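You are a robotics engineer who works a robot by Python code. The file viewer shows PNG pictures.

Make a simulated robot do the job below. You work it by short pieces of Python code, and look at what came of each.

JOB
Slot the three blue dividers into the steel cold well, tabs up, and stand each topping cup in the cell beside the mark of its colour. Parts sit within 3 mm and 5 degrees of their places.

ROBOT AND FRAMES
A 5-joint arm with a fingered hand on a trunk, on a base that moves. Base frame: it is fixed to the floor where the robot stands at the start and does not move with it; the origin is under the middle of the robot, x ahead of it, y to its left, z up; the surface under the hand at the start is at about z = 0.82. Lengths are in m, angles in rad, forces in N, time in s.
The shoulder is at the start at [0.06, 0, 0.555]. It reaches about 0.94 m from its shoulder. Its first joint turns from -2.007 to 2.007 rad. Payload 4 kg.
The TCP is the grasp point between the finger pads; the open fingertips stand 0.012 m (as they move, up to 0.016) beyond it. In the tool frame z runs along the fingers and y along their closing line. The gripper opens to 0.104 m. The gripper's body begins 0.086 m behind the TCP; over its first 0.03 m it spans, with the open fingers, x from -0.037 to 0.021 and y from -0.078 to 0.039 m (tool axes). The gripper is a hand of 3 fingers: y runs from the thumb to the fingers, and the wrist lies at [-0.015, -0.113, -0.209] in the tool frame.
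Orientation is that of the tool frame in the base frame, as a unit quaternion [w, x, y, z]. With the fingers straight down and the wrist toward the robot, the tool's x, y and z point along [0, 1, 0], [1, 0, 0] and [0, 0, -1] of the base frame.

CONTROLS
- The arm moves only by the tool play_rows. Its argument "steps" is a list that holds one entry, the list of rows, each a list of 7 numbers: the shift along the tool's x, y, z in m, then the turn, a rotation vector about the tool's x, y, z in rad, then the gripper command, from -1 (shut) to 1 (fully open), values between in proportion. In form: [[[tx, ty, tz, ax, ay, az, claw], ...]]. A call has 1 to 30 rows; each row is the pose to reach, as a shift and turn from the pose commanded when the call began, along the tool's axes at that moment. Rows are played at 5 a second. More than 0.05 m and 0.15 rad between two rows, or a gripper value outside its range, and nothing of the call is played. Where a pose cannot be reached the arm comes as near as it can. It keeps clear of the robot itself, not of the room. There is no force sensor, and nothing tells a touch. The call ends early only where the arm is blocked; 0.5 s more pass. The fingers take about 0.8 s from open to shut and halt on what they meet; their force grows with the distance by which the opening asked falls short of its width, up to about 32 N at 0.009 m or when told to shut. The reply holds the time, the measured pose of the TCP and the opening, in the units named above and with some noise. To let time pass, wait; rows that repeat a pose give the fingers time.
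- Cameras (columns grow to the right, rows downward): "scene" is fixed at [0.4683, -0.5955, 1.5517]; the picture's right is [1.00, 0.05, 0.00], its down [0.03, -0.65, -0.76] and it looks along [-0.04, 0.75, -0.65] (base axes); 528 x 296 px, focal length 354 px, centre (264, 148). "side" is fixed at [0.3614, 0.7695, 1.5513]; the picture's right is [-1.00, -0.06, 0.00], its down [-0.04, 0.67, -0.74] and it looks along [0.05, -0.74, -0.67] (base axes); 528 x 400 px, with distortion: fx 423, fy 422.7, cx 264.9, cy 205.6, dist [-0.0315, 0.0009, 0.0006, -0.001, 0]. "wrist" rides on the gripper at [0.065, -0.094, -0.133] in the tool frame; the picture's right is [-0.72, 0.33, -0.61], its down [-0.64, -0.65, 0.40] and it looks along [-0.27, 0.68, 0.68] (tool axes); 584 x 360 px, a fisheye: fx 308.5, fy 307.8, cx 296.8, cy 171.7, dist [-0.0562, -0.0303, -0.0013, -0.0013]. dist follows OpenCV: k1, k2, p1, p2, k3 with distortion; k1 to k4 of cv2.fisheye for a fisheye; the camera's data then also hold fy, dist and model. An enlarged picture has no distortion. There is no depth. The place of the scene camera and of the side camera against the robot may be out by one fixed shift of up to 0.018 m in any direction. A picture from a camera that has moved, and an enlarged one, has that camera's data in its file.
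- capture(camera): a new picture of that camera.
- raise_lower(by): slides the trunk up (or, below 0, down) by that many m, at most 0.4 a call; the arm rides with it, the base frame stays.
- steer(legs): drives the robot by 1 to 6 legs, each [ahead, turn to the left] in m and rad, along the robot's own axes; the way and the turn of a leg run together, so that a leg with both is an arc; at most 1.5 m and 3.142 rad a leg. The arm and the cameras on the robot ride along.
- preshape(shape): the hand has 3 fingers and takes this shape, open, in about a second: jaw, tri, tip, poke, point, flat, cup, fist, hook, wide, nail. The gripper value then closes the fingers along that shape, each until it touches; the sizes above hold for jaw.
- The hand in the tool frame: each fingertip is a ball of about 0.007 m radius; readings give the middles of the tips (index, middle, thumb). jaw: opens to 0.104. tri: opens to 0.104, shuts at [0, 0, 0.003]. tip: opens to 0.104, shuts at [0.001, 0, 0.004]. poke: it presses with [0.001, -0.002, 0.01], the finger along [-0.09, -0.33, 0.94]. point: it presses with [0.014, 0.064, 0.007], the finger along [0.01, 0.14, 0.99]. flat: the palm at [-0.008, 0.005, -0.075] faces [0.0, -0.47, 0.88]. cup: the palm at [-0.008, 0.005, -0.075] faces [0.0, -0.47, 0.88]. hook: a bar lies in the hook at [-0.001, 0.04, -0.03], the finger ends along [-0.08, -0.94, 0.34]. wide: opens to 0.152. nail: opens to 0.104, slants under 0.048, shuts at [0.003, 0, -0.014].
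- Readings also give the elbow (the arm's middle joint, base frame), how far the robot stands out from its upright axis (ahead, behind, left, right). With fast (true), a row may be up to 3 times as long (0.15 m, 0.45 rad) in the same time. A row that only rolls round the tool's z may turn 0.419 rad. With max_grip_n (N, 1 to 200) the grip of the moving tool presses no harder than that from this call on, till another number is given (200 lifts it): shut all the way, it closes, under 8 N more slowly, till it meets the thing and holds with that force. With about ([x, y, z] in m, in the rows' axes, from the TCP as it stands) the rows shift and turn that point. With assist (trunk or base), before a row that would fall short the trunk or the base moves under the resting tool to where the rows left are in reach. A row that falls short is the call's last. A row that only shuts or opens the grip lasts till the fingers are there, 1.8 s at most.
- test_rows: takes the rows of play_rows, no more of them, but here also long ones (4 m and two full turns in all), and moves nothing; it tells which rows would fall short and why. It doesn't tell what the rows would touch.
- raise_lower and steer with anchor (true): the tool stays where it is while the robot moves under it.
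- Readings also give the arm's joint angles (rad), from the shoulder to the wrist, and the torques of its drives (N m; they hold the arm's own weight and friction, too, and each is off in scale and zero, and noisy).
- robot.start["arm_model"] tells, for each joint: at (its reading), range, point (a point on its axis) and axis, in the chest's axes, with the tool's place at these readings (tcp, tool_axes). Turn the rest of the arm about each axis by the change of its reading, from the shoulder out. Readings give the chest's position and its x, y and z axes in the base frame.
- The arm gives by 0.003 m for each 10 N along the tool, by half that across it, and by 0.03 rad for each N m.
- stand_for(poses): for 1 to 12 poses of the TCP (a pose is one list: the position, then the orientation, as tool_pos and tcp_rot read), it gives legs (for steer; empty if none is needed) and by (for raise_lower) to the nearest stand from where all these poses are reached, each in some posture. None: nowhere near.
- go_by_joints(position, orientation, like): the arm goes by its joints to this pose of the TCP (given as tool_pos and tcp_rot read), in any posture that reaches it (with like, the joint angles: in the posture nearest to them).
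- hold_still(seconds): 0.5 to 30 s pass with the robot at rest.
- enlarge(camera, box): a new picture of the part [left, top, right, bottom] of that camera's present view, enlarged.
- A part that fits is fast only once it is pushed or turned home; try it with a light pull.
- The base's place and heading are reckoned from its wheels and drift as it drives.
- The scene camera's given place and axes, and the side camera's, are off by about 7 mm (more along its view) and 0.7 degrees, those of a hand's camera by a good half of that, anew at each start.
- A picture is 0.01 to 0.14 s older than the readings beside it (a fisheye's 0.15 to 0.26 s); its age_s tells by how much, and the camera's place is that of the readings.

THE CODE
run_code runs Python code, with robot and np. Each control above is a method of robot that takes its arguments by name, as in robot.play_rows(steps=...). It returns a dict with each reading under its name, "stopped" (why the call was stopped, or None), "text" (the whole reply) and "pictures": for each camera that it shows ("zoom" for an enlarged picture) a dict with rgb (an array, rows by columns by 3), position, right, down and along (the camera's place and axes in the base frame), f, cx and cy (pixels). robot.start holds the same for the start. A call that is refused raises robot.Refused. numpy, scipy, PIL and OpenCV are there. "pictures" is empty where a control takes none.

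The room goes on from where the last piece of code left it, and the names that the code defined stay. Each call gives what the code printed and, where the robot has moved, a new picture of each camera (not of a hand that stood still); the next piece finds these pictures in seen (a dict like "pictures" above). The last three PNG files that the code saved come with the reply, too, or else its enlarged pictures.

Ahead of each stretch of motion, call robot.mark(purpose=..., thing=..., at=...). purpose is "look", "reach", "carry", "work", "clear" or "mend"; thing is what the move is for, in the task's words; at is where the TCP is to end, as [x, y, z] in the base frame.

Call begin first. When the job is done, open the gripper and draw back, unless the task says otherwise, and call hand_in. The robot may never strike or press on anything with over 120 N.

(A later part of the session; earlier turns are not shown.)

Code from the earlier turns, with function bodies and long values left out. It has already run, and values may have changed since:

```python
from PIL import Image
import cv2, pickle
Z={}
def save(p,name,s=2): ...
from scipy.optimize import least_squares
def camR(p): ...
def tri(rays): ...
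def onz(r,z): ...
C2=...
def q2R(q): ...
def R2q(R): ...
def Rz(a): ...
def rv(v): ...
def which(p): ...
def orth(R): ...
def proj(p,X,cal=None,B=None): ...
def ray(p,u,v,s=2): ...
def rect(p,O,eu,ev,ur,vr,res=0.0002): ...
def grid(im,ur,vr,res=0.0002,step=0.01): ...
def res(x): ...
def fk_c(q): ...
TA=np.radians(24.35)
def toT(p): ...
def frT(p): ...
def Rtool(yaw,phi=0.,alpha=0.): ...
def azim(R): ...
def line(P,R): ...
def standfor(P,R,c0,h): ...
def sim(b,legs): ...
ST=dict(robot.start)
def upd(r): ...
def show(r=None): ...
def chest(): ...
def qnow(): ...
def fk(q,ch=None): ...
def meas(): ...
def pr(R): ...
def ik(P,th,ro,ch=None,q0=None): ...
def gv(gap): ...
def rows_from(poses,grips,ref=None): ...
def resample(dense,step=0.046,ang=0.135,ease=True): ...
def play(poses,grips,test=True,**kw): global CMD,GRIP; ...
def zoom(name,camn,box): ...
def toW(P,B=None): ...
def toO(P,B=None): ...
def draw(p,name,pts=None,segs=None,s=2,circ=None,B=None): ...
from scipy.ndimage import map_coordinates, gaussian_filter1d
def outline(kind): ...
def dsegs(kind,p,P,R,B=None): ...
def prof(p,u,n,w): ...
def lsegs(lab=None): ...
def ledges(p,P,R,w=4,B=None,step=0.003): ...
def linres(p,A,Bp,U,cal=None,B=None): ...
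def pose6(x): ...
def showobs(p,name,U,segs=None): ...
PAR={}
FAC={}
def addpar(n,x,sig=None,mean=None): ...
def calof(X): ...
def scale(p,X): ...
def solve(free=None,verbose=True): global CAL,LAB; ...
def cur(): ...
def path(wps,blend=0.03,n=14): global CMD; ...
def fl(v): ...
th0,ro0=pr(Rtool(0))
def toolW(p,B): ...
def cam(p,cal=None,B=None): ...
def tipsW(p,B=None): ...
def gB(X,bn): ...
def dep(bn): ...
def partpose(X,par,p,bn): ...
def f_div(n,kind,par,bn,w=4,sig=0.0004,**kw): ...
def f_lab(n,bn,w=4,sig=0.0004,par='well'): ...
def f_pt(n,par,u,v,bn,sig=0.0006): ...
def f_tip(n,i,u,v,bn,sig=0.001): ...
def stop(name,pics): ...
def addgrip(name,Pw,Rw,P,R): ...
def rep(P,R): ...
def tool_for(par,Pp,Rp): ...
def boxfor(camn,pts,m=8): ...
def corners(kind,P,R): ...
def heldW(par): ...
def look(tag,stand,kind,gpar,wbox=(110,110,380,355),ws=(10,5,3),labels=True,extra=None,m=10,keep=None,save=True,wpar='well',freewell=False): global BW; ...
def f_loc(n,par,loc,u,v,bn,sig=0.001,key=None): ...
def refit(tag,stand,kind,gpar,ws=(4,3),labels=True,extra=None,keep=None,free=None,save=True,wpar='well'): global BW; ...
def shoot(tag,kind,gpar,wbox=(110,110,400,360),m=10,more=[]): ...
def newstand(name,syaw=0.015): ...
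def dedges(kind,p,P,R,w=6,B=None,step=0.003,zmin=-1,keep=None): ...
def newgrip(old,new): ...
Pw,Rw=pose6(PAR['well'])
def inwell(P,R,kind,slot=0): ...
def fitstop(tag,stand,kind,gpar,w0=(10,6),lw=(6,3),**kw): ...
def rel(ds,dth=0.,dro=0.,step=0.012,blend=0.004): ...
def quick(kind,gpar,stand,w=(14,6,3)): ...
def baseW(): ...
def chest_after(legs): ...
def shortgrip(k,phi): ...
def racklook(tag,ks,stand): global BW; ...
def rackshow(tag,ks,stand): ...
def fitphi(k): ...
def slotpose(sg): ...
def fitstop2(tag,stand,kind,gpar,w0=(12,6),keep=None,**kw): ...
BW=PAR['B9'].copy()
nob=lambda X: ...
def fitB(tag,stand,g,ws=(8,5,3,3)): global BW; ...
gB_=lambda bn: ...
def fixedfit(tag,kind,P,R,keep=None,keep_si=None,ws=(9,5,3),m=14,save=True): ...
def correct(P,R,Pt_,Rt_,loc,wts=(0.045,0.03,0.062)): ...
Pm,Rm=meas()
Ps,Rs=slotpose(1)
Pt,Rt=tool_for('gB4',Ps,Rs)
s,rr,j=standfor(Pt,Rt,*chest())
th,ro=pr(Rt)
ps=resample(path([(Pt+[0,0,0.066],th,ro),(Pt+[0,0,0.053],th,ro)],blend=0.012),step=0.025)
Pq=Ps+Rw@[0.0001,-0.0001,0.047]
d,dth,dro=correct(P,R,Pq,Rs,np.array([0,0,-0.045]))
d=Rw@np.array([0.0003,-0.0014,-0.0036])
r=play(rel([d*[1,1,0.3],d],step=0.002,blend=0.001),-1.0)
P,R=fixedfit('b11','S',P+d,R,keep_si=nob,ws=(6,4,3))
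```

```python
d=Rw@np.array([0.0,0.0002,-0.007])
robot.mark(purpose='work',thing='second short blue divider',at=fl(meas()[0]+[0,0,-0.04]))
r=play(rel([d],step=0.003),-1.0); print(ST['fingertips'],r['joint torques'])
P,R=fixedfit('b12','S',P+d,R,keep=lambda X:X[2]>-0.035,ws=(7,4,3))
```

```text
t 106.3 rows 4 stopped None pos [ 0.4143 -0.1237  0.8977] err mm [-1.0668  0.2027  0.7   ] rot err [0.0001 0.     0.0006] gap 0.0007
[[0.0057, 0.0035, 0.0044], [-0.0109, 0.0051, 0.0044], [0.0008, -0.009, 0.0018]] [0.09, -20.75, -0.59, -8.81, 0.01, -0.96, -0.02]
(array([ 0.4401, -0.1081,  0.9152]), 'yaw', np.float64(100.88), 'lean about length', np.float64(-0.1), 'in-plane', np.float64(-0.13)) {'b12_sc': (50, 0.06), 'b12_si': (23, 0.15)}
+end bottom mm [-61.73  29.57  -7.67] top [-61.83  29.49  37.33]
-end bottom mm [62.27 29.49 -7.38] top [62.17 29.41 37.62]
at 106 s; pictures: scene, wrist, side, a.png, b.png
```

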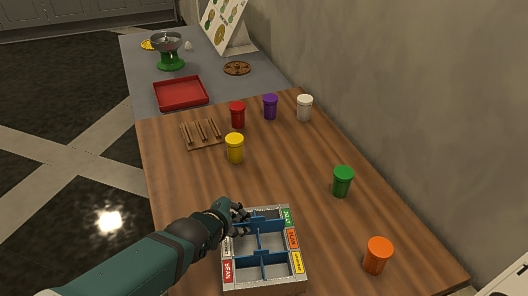

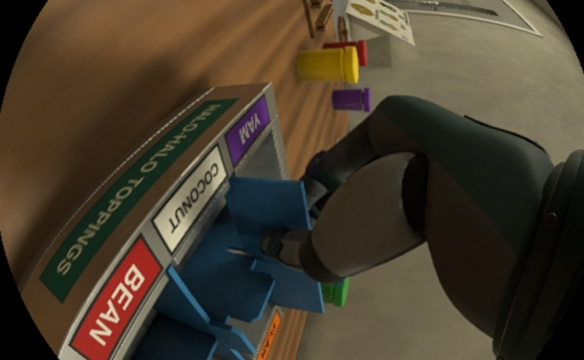

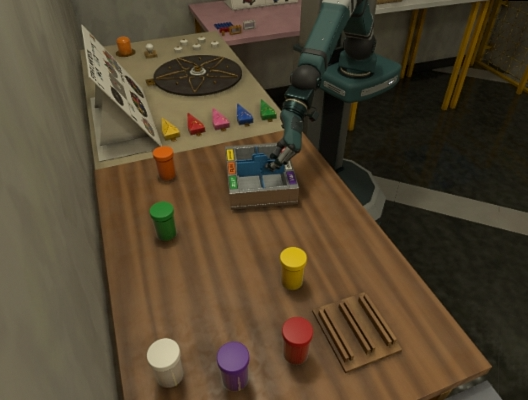

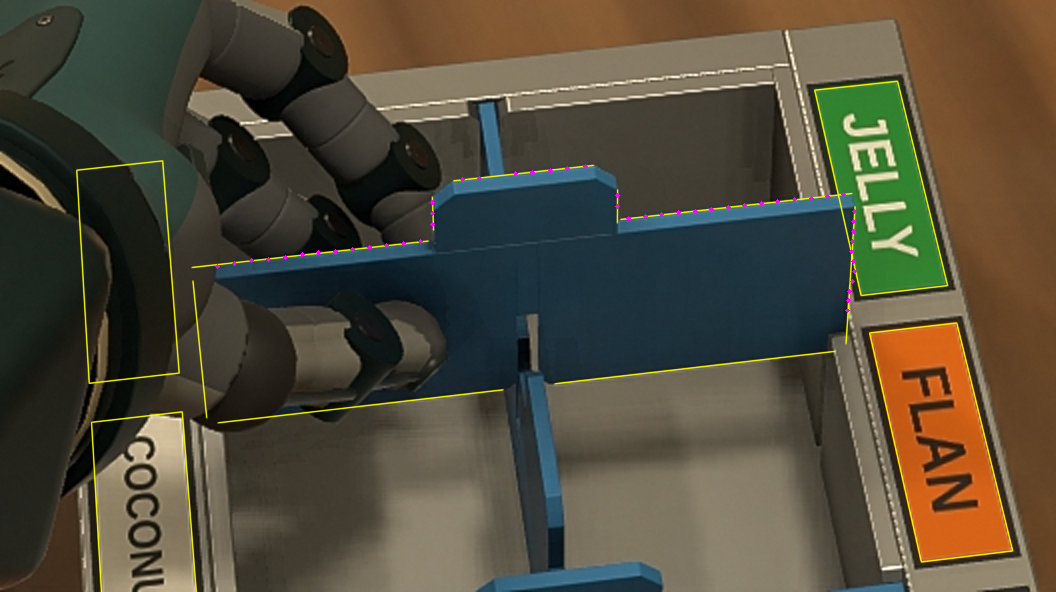

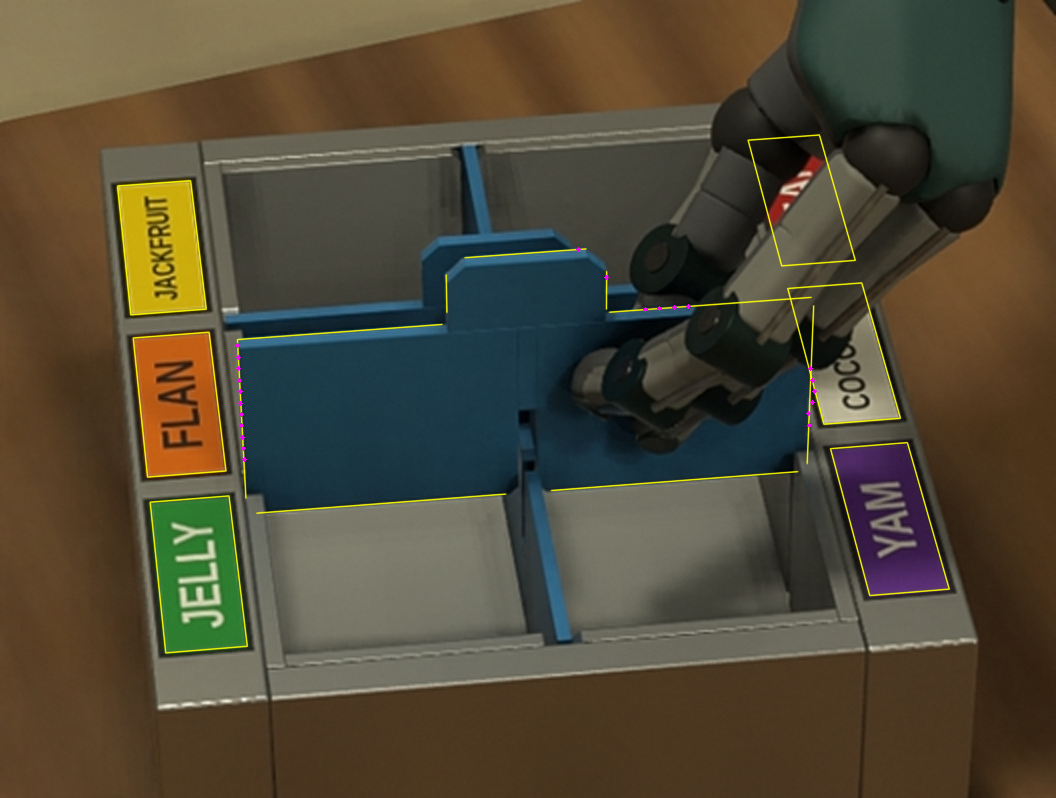

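```python
def wl(X): return (Rw.T@(X-Pw)*1000).round(1)
def onplane(r,v):
    o,d=r; n=Rw[:,1]; return o+d*((v-(o-Pw)@n)/(d@n))
print('index DIP',wl(tri([ray(Z['b12_sc'],318,228),ray(Z['b12_si'],728,400)])[0]))
print('index PIP',wl(tri([ray(Z['b12_sc'],222,163),ray(Z['b12_si'],815,340)])[0]))
print('middle DIP',wl(tri([ray(Z['b12_sc'],392,170),ray(Z['b12_si'],650,392)])[0]))
print('thumb IP',wl(tri([ray(Z['b12_sc'],355,355),ray(Z['b12_si'],680,275)])[0]))
print('thumb MCP',wl(tri([ray(Z['b12_sc'],235,365),ray(Z['b12_si'],760,130)])[0]))
Pm,Rm=meas(); print([wl(toW(Pm+Rm@np.array(t))) for t in ST['fingertips']])
```

```text
index DIP [-39.4  46.2  25.4]
index PIP [-56.7  50.5  42.8]
middle DIP [-23.1  51.6  33.3]
thumb IP [-34.7  10.7  33.3]
thumb MCP [-55.5  -6.5  57.9]
[array([-28.2,  35.8,  13.6]), array([-15.5,  37.9,  24.2]), array([-24.7,  23.2,  17.9])]
at 106 s; pictures: none, as the robot has not moved
```

```python
d=Rw@np.array([-0.0003,0.0001,-0.0295])
r=play(rel([d],step=0.005),-1.0); print(ST['fingertips'],r['joint torques'])
P,R=fixedfit('b13','S',P+d,R,keep=lambda X:X[2]>-0.006,ws=(7,4,3))
```

```text
t 108.2 rows 7 stopped None pos [ 0.4153 -0.1226  0.8693] err mm [1.3127 1.0509 1.1   ] rot err [ 0.0001  0.     -0.0012] gap 0.0007
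[[0.0057, 0.0035, 0.0044], [-0.0109, 0.0051, 0.0044], [0.0008, -0.009, 0.0018]] [0.33, -21.7, -0.62, -8.06, 0.04, -0.99, -0.02]
(array([ 0.44  , -0.1075,  0.8855]), 'yaw', np.float64(100.59), 'lean about length', np.float64(0.05), 'in-plane', np.float64(0.05)) {'b13_sc': (40, 0.05), 'b13_si': (7, 0.11)}
+end bottom mm [-61.85  30.34 -37.12] top [-61.81  30.38   7.88]
-end bottom mm [ 62.14  29.64 -37.24] top [62.19 29.68  7.76]
at 108 s; pictures: scene, wrist, side, a.png, b.png
```

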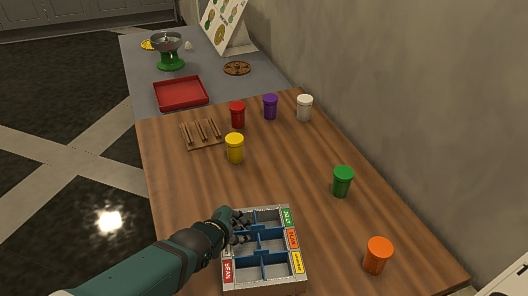

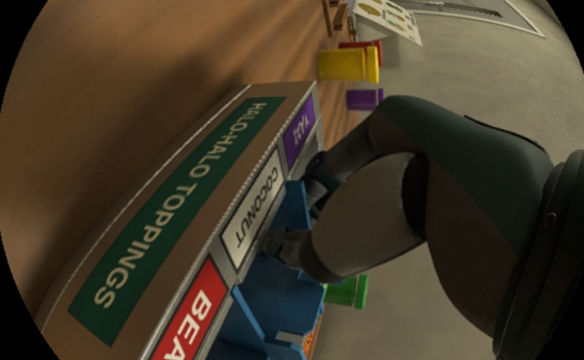

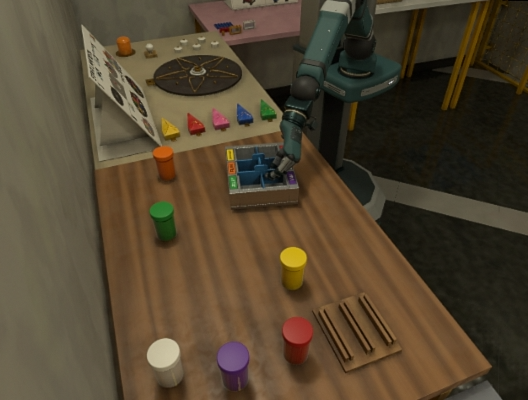

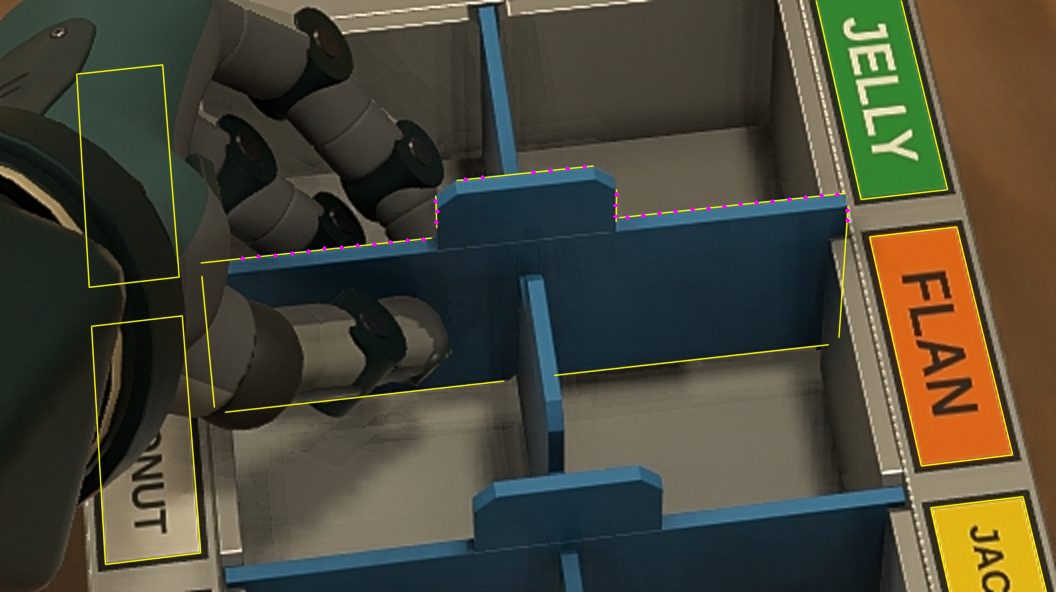

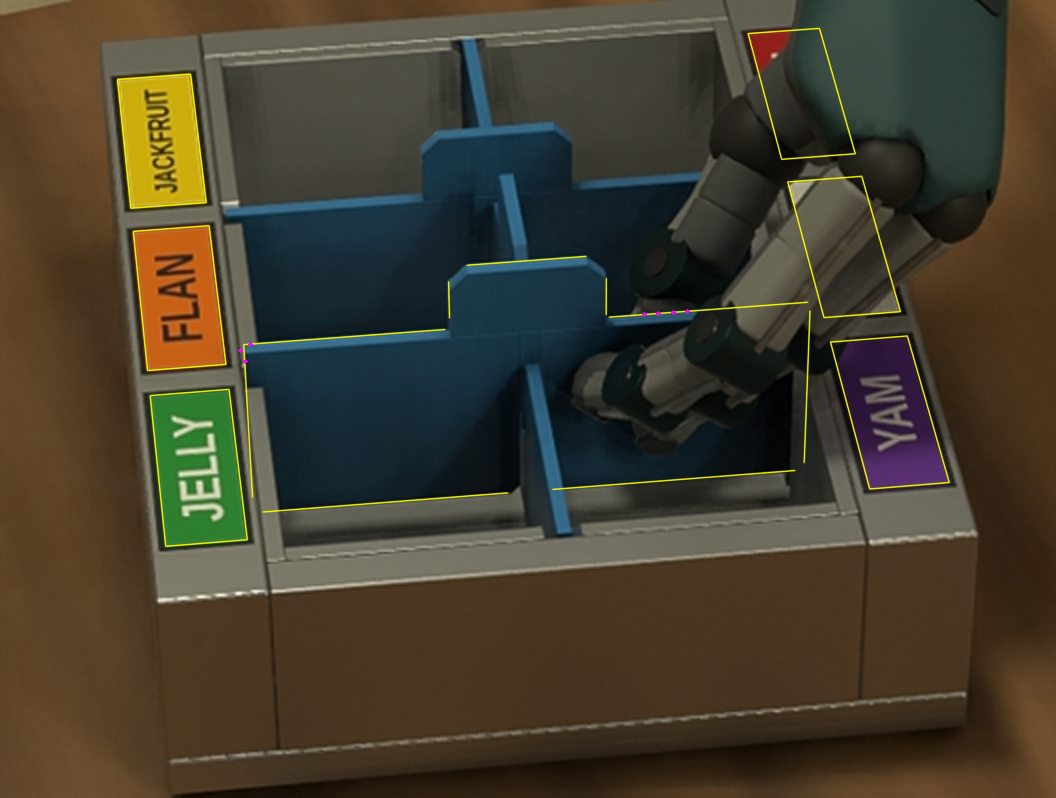

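```python
Pc,th,ro,q=cur(); CMD=fk(q)
robot.mark(purpose='clear',thing='second short blue divider',at=fl(Pc+[0,0,0.08]))
r=play([CMD],[gv(0.016)],test=False)
P,R=fixedfit('b14','S',*slotpose(1),keep=lambda X:X[2]>-0.001,ws=(5,3))
```

```text
t 109.2 rows 1 stopped None pos [ 0.4152 -0.1228  0.8691] err mm [-0.1 -0.2 -0.2] rot err [ 0.0001  0.     -0.0001] gap 0.0139
(array([ 0.4397, -0.1081,  0.8783]), 'yaw', np.float64(100.59), 'lean about length', np.float64(0.15), 'in-plane', np.float64(-0.31)) {'b14_sc': (39, 0.05), 'b14_si': (9, 0.29)}
+end bottom mm [-61.96  29.76 -44.67] top [-62.2   29.88   0.33]
-end bottom mm [ 62.04  29.06 -44.  ] top [61.8  29.18  1.  ]
at 109 s; pictures: scene, wrist, side, a.png, b.png
```

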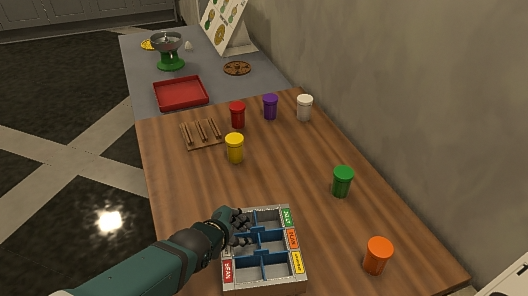

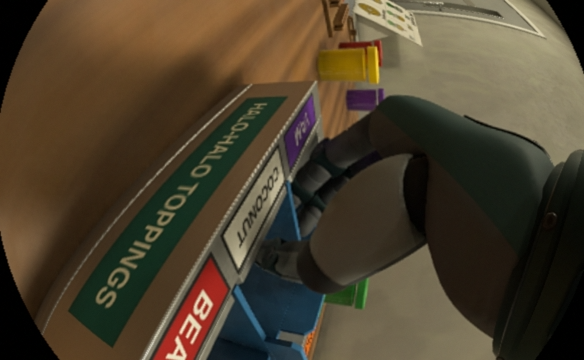

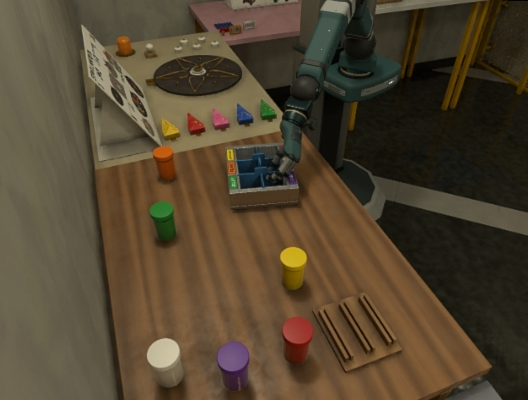

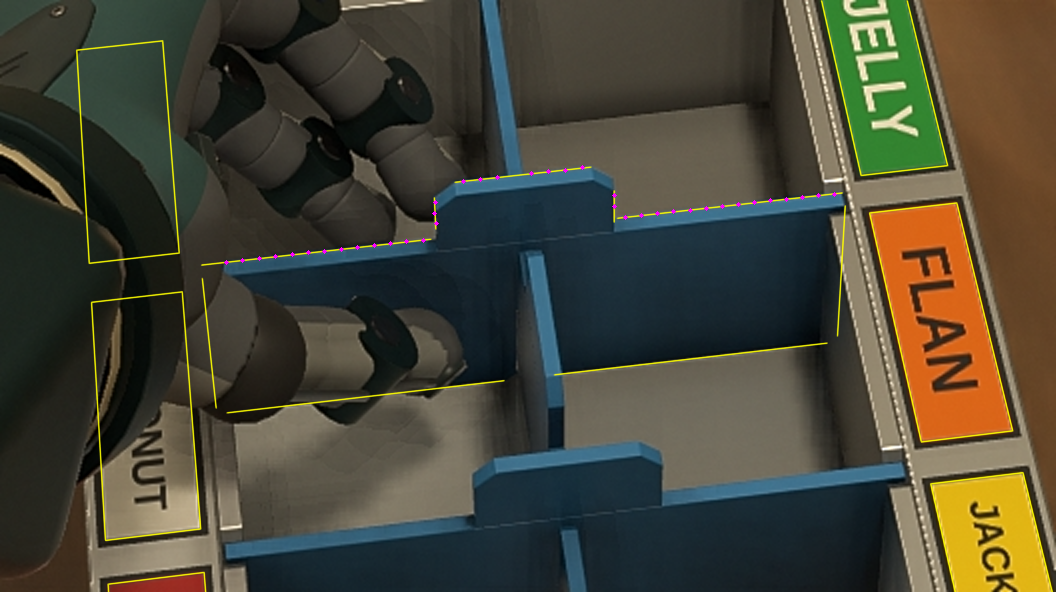

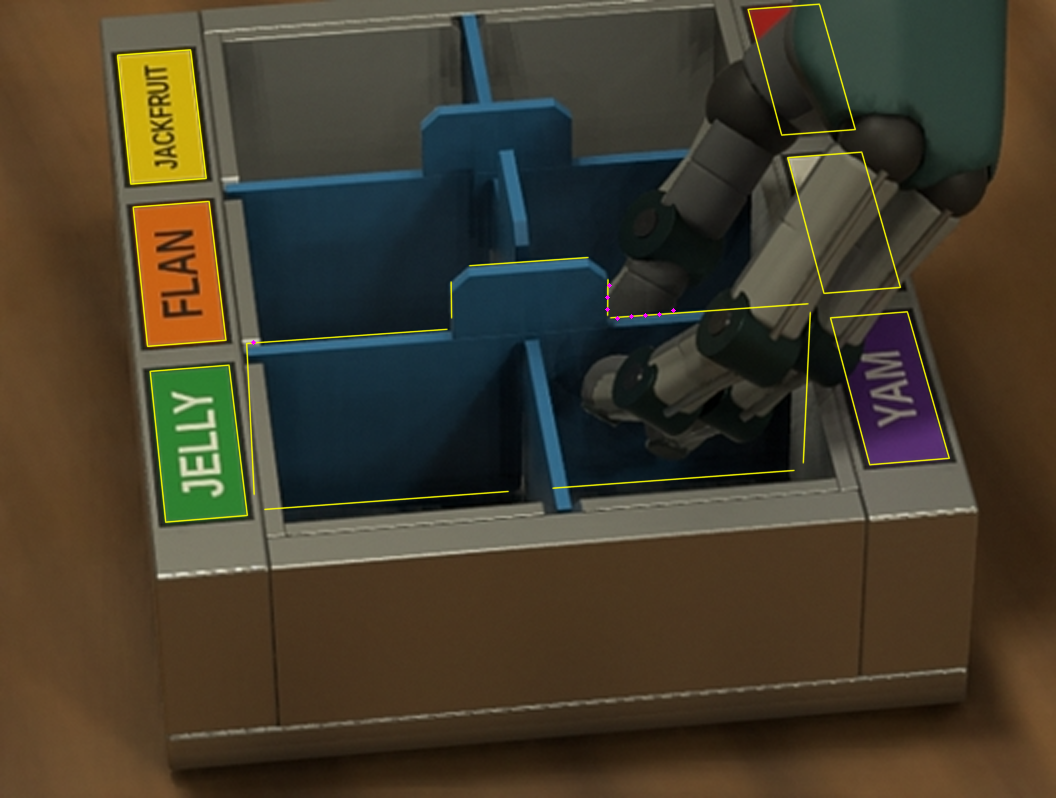

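```python
DIM=np.array([0.0268,0.012,0.0235,0.079])  # lid radius, lid height, filling radius, height
def cupedges(p,P,R,dim=None,B=None):
    "silhouette samples in the cup frame (origin: top centre): list of (kind, angle, z fraction)"
    o,Rc=cam(p,B=B); v=R.T@(o-P); a0=np.arctan2(v[1],v[0]); dist=np.hypot(v[0],v[1]); out=[]
    for a in np.linspace(100,260,26): out.append(('top',a0+np.radians(a),0))
    for sg in(-1,1):
        for f in (0.25,0.5,0.75): out.append(('lid',a0+sg*np.arccos(0.0268/dist),f))
        for f in np.linspace(0.3,0.92,14): out.append(('body',a0+sg*np.arccos(0.0235/dist),f))
    for a in np.linspace(-70,70,18): out.append(('bot',a0+np.radians(a),1))
    return out
def cuppt(s,dim):
    k,a,f=s; e=np.array([np.cos(a),np.sin(a),0]); t=np.array([-e[1],e[0],0]); z=np.array([0,0,1.])
    if k=='top': return e*(dim[0]-0.0003),t,e
    if k=='lid': return e*dim[0]-z*dim[1]*f,z,e
    if k=='body': return e*dim[2]-z*dim[3]*f,z,e
    return e*dim[2]-z*dim[3],t,e
def member(v,c):
    R_,G,B_=v[:,0],v[:,1],v[:,2]; s=v.sum(1)+25
    if c=='red': return (R_-2*G)/s*4+0.0
    if c=='purple': return (np.minimum(B_-1.5*G,(R_-1.05*G)*2))/s*8
    if c=='green': return (G-1.45*np.maximum(R_,B_))/s*6
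    if c=='yellow': return np.minimum((G-B_)/s-0.24,(G-0.68*R_)/s*2)*8
    if c=='orange': return np.minimum((R_-B_)/s-0.42,(G-0.27*R_)/s*3)*6
    if c=='white': return np.minimum((B_/(R_+5)-0.62)*5,(v.sum(1)/3-WTH)/40)
WTH=95
def f_cup(n,col,par,bn='B0',w=5,sig=0.0004,kinds=('top','lid','body','bot'),zlim=None):
    p=Z[n]; P,R=partpose(PAR,par,p,bn); B=gB(PAR,bn); S=[];U=[]
    for s in cupedges(p,P,R,B=B):
        if s[0] not in kinds: continue
        X,t,e=cuppt(s,PAR['dim'])
        if zlim is not None and (P+R@X)[2]<zlim: continue
        uu=proj(p,P+np.array([X,X+t*0.001,X+e*0.001])@R.T,B=B); d=uu[1]-uu[0]; nn=np.array([-d[1],d[0]])/np.linalg.norm(d)
        if nn@(uu[2]-uu[0])<0: nn=-nn
        ts,v=prof(p,uu[0],nn,w+3)
        if ts is None: continue
        m=member(v,col)>0; idx=[i for i in range(8,len(ts)-9) if m[i] and not m[i+1] and m[i-6:i].all() and not m[i+1:i+8].any()]
        if not idx: continue
        i=min(idx,key=lambda i:abs(ts[i])); g=np.linalg.norm(gaussian_filter1d(v,2,axis=0,order=1),axis=1); j=i-4+np.argmax(g[i-4:i+5])
        ww=np.maximum(g[j-3:j+4]-0.5*g[j],0); S.append(s); U.append(uu[0]+(ts[j-3:j+4]*ww).sum()/ww.sum()*nn)
    if len(S)<4: FAC.pop((n,par),None); return []
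    U=np.array(U); sc=scale(p,P)/sig
    def f(X):
        P,R=partpose(X,par,p,bn); Q=np.array([cuppt(s,X['dim'])[:2] for s in S]); return linres(p,P+Q[:,0]@R.T,P+(Q[:,0]+0.001*Q[:,1])@R.T,U,calof(X),gB(X,bn))*sc
    FAC[(n,par)]=(f,[which(p),par,'dim']+dep(bn)); return U
def cupsegs(P,R):
    dim=PAR['dim']; out=[]; a=np.linspace(0,2*np.pi,33)
    for r_,z in((dim[0],0),(dim[2],-dim[3])):
        c=P+np.c_[r_*np.cos(a),r_*np.sin(a),np.full(33,z)]@R.T; out+=list(zip(c[:-1],c[1:]))
    return out
addpar('dim',DIM,[.002,1e-5,.002,.003]); UU={}
for c in C2:
    addpar('c'+c,np.r_[PAR[c],0,0,0],[.004,.004,.002,1e-5,1e-5,1e-5]); P=PAR[c]; cs=[P+[dx,dy,dz] for dx in(-.03,.03) for dy in(-.03,.03) for dz in(0,-.08)]
    zoom(c+'_sc','scene',boxfor('scene',cs,3)); zoom(c+'_si','side',boxfor('side',cs,3))
for w in (6,4):
    for c in C2:
        for n in('_sc','_si'): UU[c+n]=f_cup(c+n,c,'c'+c,w=w)
    solve(['dim']+['c'+c for c in C2],verbose=w==4)
ims=[]
for n in ('_sc','_si'):
    row=[]
    for c in C2:
        p=Z[c+n]; im=draw(p,None,segs=cupsegs(*pose6(PAR['c'+c])))
        for u in UU[c+n]: cv2.circle(im,tuple(np.round(u*2-0.5).astype(int)),2,(255,0,255),-1)
        u=proj(p,PAR['c'+c][:3]-[0,0,0.04])*2; x0=int(np.clip(u[0]-250,0,im.shape[1]-500)); y0=int(np.clip(u[1]-290,0,im.shape[0]-580)); row.append(im[y0:y0+580,x0:x0+500])
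    Image.fromarray(np.vstack([np.hstack(row[:3]),np.hstack(row[3:])])).save('a.png' if n=='_sc' else 'b.png')
```

```text
dim [0.0269 0.012  0.0222 0.0806] +- [0.0396 0.01   0.0399 0.1034]
cred [0.3421 0.3625 0.9022 0.     0.     0.    ] +- [0.0545 0.0769 0.0968 0.01   0.01   0.01  ]
cpurple [ 0.4488  0.4182  0.9024  0.     -0.     -0.    ] +- [0.0626 0.0892 0.1023 0.01   0.01   0.01  ]
cwhite [ 0.5656  0.4198  0.9024  0.     -0.      0.    ] +- [0.0744 0.0911 0.1051 0.01   0.01   0.01  ]
cyellow [ 0.3518  0.196   0.9026  0.     -0.      0.    ] +- [0.0529 0.0784 0.0958 0.01   0.01   0.01  ]
cgreen [ 0.6545  0.0733  0.9024 -0.     -0.     -0.    ] +- [0.0655 0.088  0.0976 0.01   0.01   0.01  ]
corange [ 0.7063 -0.1504  0.9026 -0.     -0.      0.    ] +- [0.0536 0.072  0.0929 0.01   0.01   0.01  ]
{('red_sc', 'cred'): (78, 0.6), ('red_si', 'cred'): (55, 0.48), ('purple_sc', 'cpurple'): (71, 0.82), ('purple_si', 'cpurple'): (41, 0.25), ('white_sc', 'cwhite'): (31, 0.18), ('white_si', 'cwhite'): (41, 0.47), ('yellow_sc', 'cyellow'): (72, 0.28), ('yellow_si', 'cyellow'): (72, 0.57), ('green_sc', 'cgreen'): (38, 0.31), ('green_si', 'cgreen'): (63, 0.3), ('orange_sc', 'corange'): (74, 0.66), ('orange_si', 'corange'): (67, 0.45)}
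at 109 s; pictures: a.png, b.png
```

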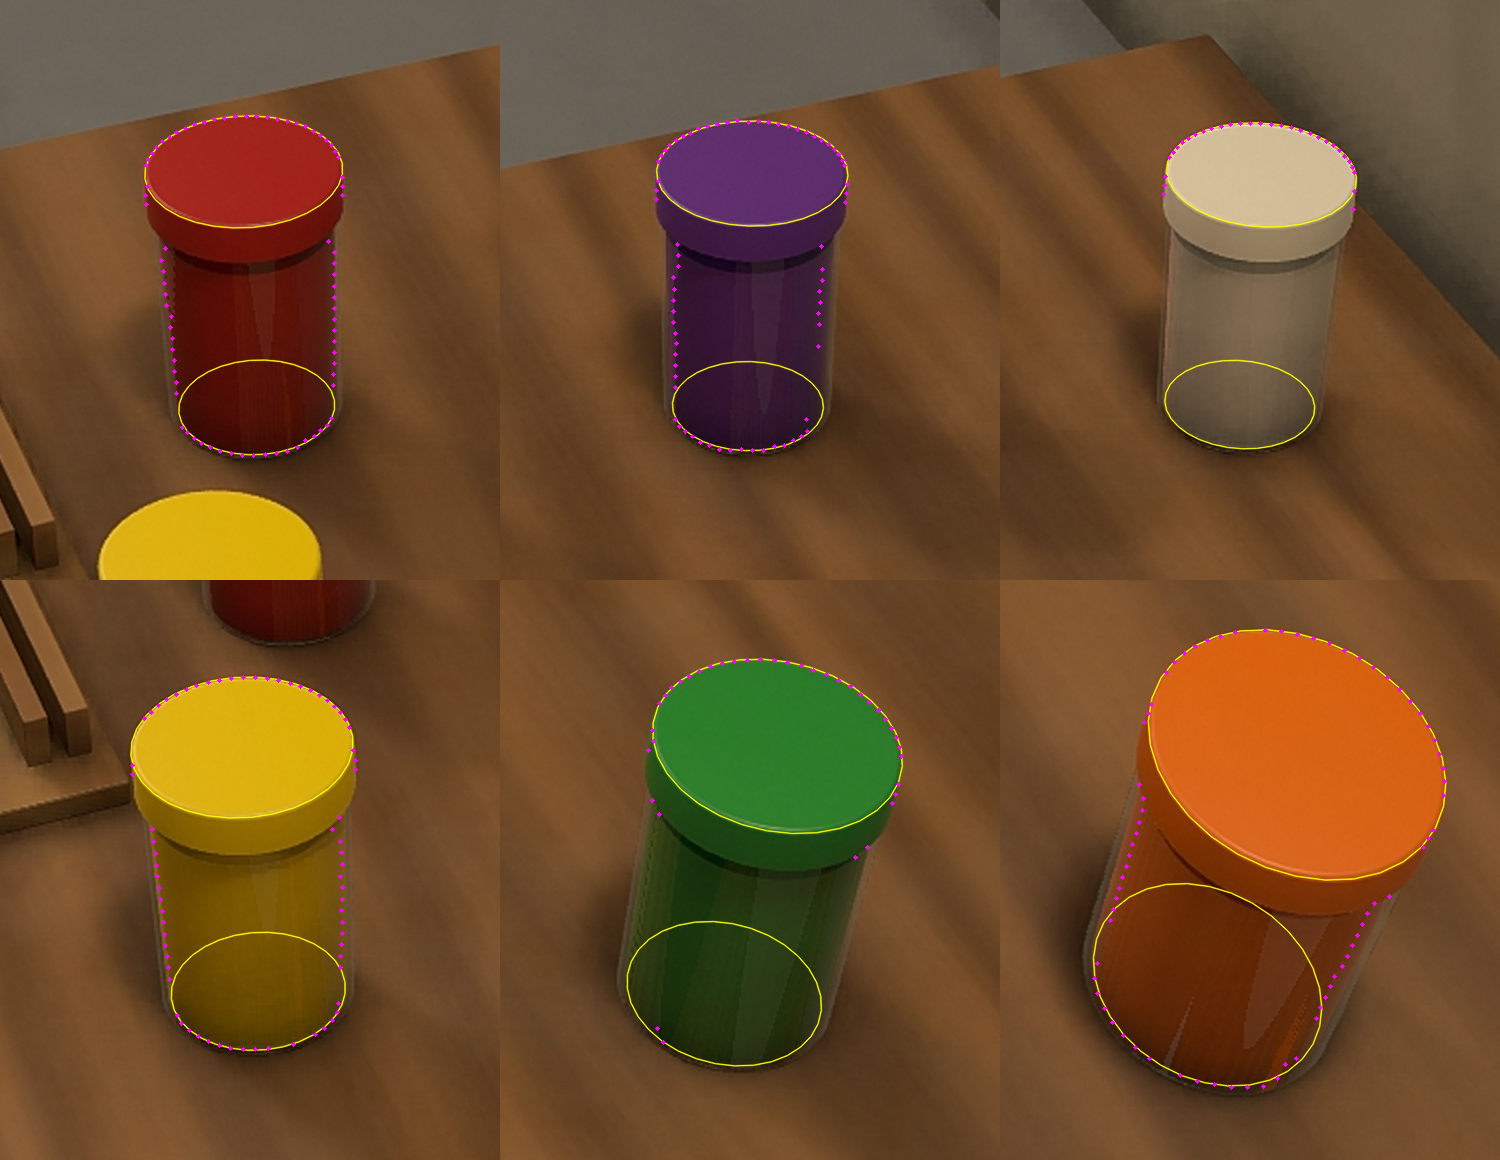

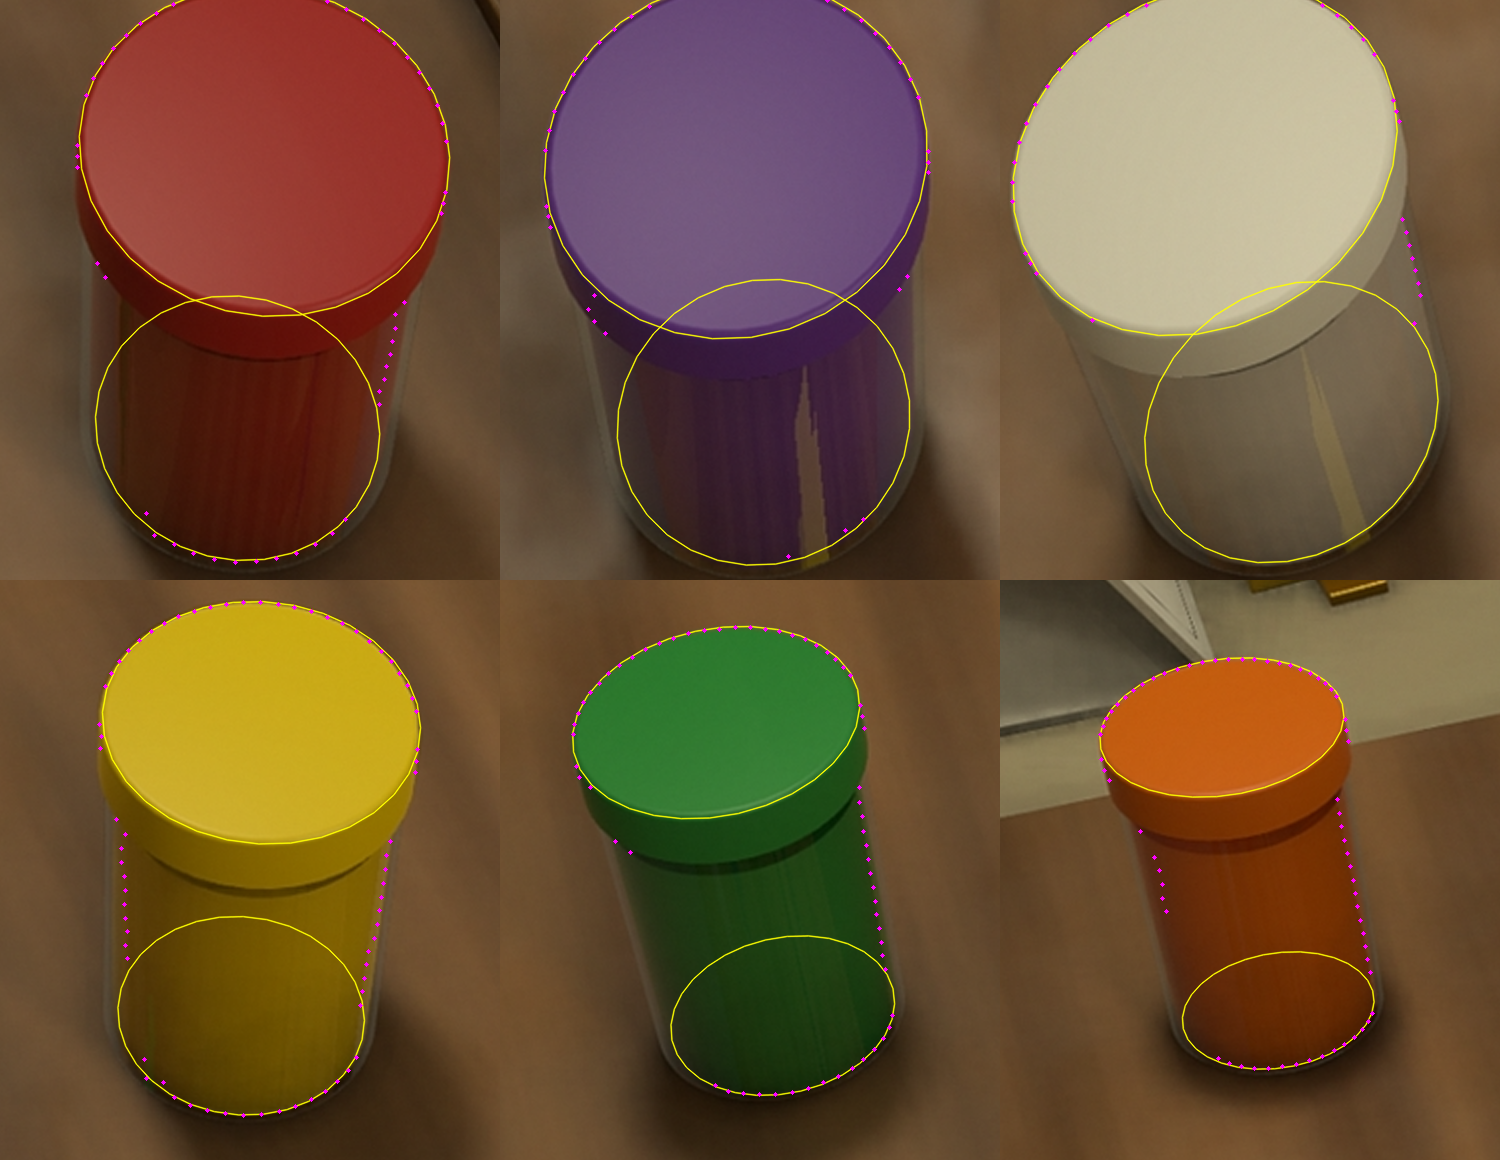

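```python
robot.mark(purpose='clear',thing='second short blue divider',at=fl(meas()[0]+[0,0,0.17]))
r=upd(robot.raise_lower(by=0.17)); show(r)
def f(x):
    c,h=chest_after([list(x)]); S=toT(toW(c+0.06*np.array([np.cos(h),np.sin(h),0]))); return S-[-0.045,0.0]
x=least_squares(f,[0.8,-0.9]).x; ch=chest_after([list(x)]); print(x,toT(toW(ch[0])),np.degrees(ch[1]+BW[2]-TA))
Pp=toO(PAR['cpurple'][:3]+[0,0,0.085]); qh=ik(Pp,th0,ro0,ch=ch); print(qh)
for t in np.linspace(0,1,7):
    c=chest_after([list(x*t)]); b=toT(toW(c[0])); print(b,toT(toW(fk(qh,c)[0])),'legs',np.hypot(*(b-[0.16,-0.52])).round(3),np.hypot(*(b-[0.16,0.30])).round(3))
for c in C2: print(c,ik(toO(PAR['c'+c][:3]+[0,0,0.05]),th0,ro0,ch=ch))
Ph=fk(qh)[0]
robot.mark(purpose='reach',thing='purple topping cup',at=fl(Pp))
ps=resample(path([(Ph,th0,ro0)]),step=0.045); r=play(ps,[gv(g) for g in np.linspace(0.016,0.072,len(ps))])
for sg,t in((1,'b15'),(-1,'a15')): fixedfit(t,'S',*slotpose(sg),keep=lambda X:X[2]>-0.001,ws=(4,3),save=sg==1,m=22)
```

```text
stopped None; t 111.8; tool_pos [0.4151, -0.1236, 1.0387]; tcp_rot [0.327, -0.115, 0.935, 0.077]; finger_gap 0.0136; joint angles [1.103, 0.712, 0.0, 1.412, 0.0, 0.063, -0.88]; robot x, y, heading [0.1509, -0.8499, 2.277]; chest position [0.1507, -0.8489, 1.1228]; stands out [0.439, 0.286, 0.326, 0.702]; 
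[ 0.8228 -0.9049] [-0.0788 -0.0496] 55.714618780795064
[ 0.6923  0.6405  1.5524  0.303  -0.0003]
[-0.1944 -0.8361] [ 0.0204 -0.1654] legs 0.475 1.19
[-0.2258 -0.7027] [ 0.0873 -0.0719] legs 0.427 1.074
[-0.2368 -0.5662] [0.1676 0.0105] legs 0.399 0.953
[-0.2271 -0.4295] [0.2593 0.0798] legs 0.398 0.826
[-0.197  -0.2959] [0.3604 0.1346] legs 0.422 0.695
[-0.1472 -0.1683] [0.4685 0.1736] legs 0.467 0.56
[-0.0788 -0.0496] [0.5813 0.1959] legs 0.528 0.423
red [ 0.6427  0.4335  2.035   0.0274 -0.0003]
purple [ 0.6923  0.6957  1.5689  0.2312 -0.0003]
white [ 0.7918  0.9664  1.0634  0.4661 -0.0003]
yellow [ 0.9311  0.2377  2.352  -0.0939 -0.0003]
green [ 1.2876  0.8161  1.3462  0.3336 -0.0003]
orange [ 1.592   1.0056  0.988   0.5023 -0.0003]
t 114.1 rows 9 stopped None pos [ 0.0886 -0.1498  0.9858] err mm [ 1.9695 -2.2678 -1.2509] rot err [-0.0039 -0.006   0.0066] gap 0.0745
(array([ 0.4398, -0.108 ,  0.8783]), 'yaw', np.float64(100.64), 'lean about length', np.float64(0.25), 'in-plane', np.float64(-0.27)) {'b15_sc': (39, 0.05), 'b15_si': (5, 0.04)}
+end bottom mm [-61.86  29.65 -44.65] top [-62.07  29.85   0.35]
-end bottom mm [ 62.14  29.06 -44.06] top [61.93 29.26  0.93]
(array([ 0.4514, -0.1671,  0.8781]), 'yaw', np.float64(100.9), 'lean about length', np.float64(0.19), 'in-plane', np.float64(0.0)) {'a15_sc': (39, 0.04), 'a15_si': (40, 0.08)}
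+end bottom mm [-61.91 -30.76 -44.57] top [-61.9  -30.61   0.43]
-end bottom mm [ 62.09 -30.8  -44.58] top [ 62.1  -30.64   0.42]
at 114 s; pictures: scene, wrist, side, a.png, b.png
```

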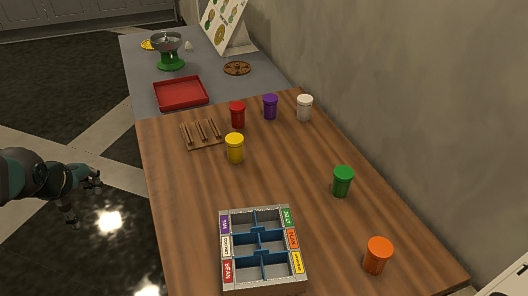

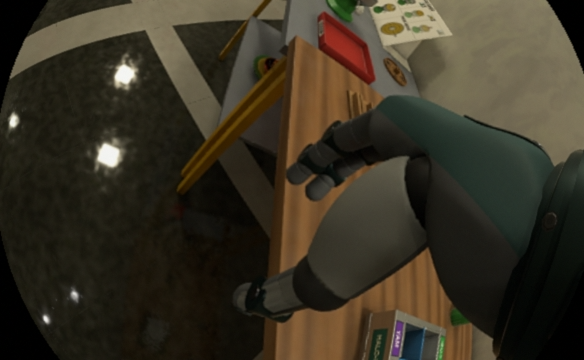

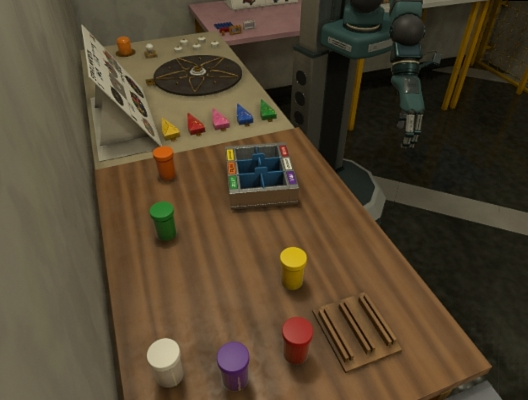

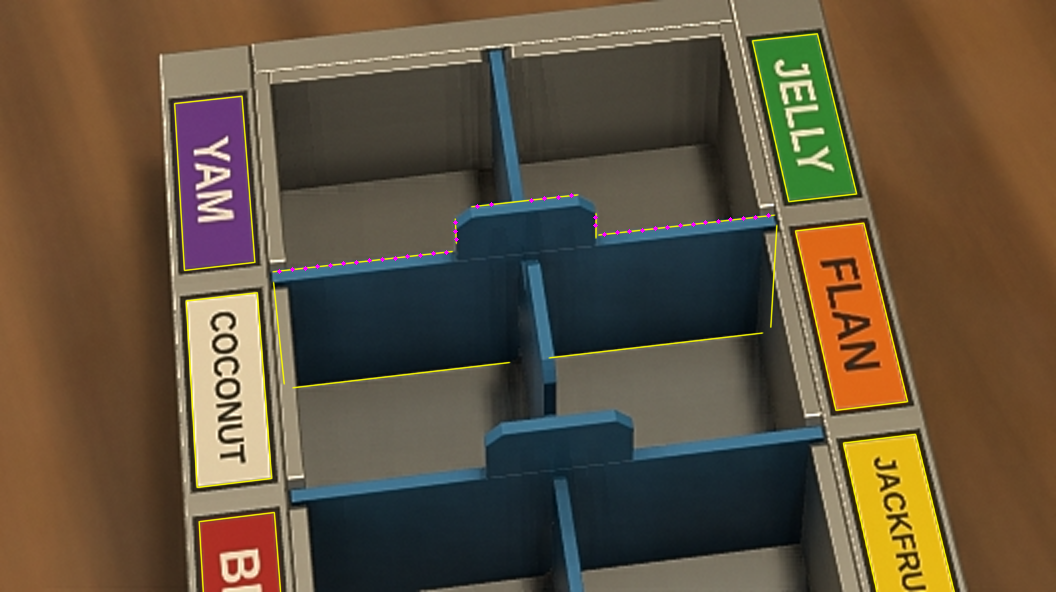

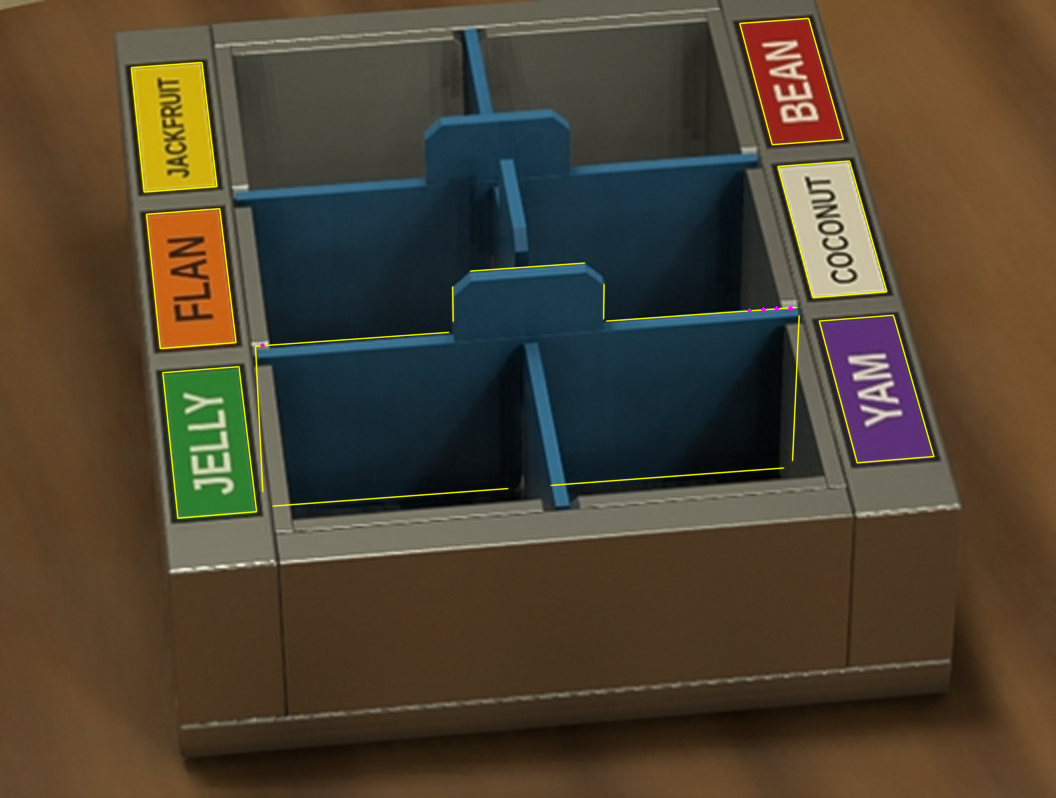

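```python
x=least_squares(f,[0.8,-0.9]).x
robot.mark(purpose='reach',thing='purple topping cup',at=fl(Pp))
r=upd(robot.steer(legs=[[float(x[0]/1.015),float(x[1]/1.025)]])); show(r); print(toT(baseW()),np.degrees(baseW()[2]-TA))
newstand('B11',0.03)
P=toW(meas()[0]); cs=[P+[dx,dy,dz] for dx in(-.05,.05) for dy in(-.04,.04) for dz in(0.03,-.09)]
zoom('c0_sc','scene',boxfor('scene',cs,3)); zoom('c0_si','side',boxfor('side',cs,3)); zoom('c0_w','wrist',(60,20,480,360)); stop('Tc0',['c0_sc','c0_si','c0_w'])
for n,fn in zip(['c0_sc','c0_si','c0_w'],'abc'):
    draw(Z[n],fn+'.png',segs=[s for c in ('purple','white','red') for s in cupsegs(*pose6(PAR['c'+c]))],circ=[(t,0.007) for t in tipsW(Z[n])])
```

```text
stopped None; t 118.4; tool_pos [0.4406, 0.4167, 0.9855]; tcp_rot [0.002, 0.42, 0.908, -0.003]; finger_gap 0.0745; joint angles [0.693, 0.639, 0.0, 1.559, 0.0, 0.3, -0.009]; robot x, y, heading [-0.0586, -0.0798, 1.39]; chest position [-0.0608, -0.0755, 1.1222]; stands out [0.628, 0.286, 0.326, 0.467]; 
[-0.0873 -0.0415] 56.76467606200238
at 118 s; pictures: scene, wrist, side, a.png, b.png, c.png
```

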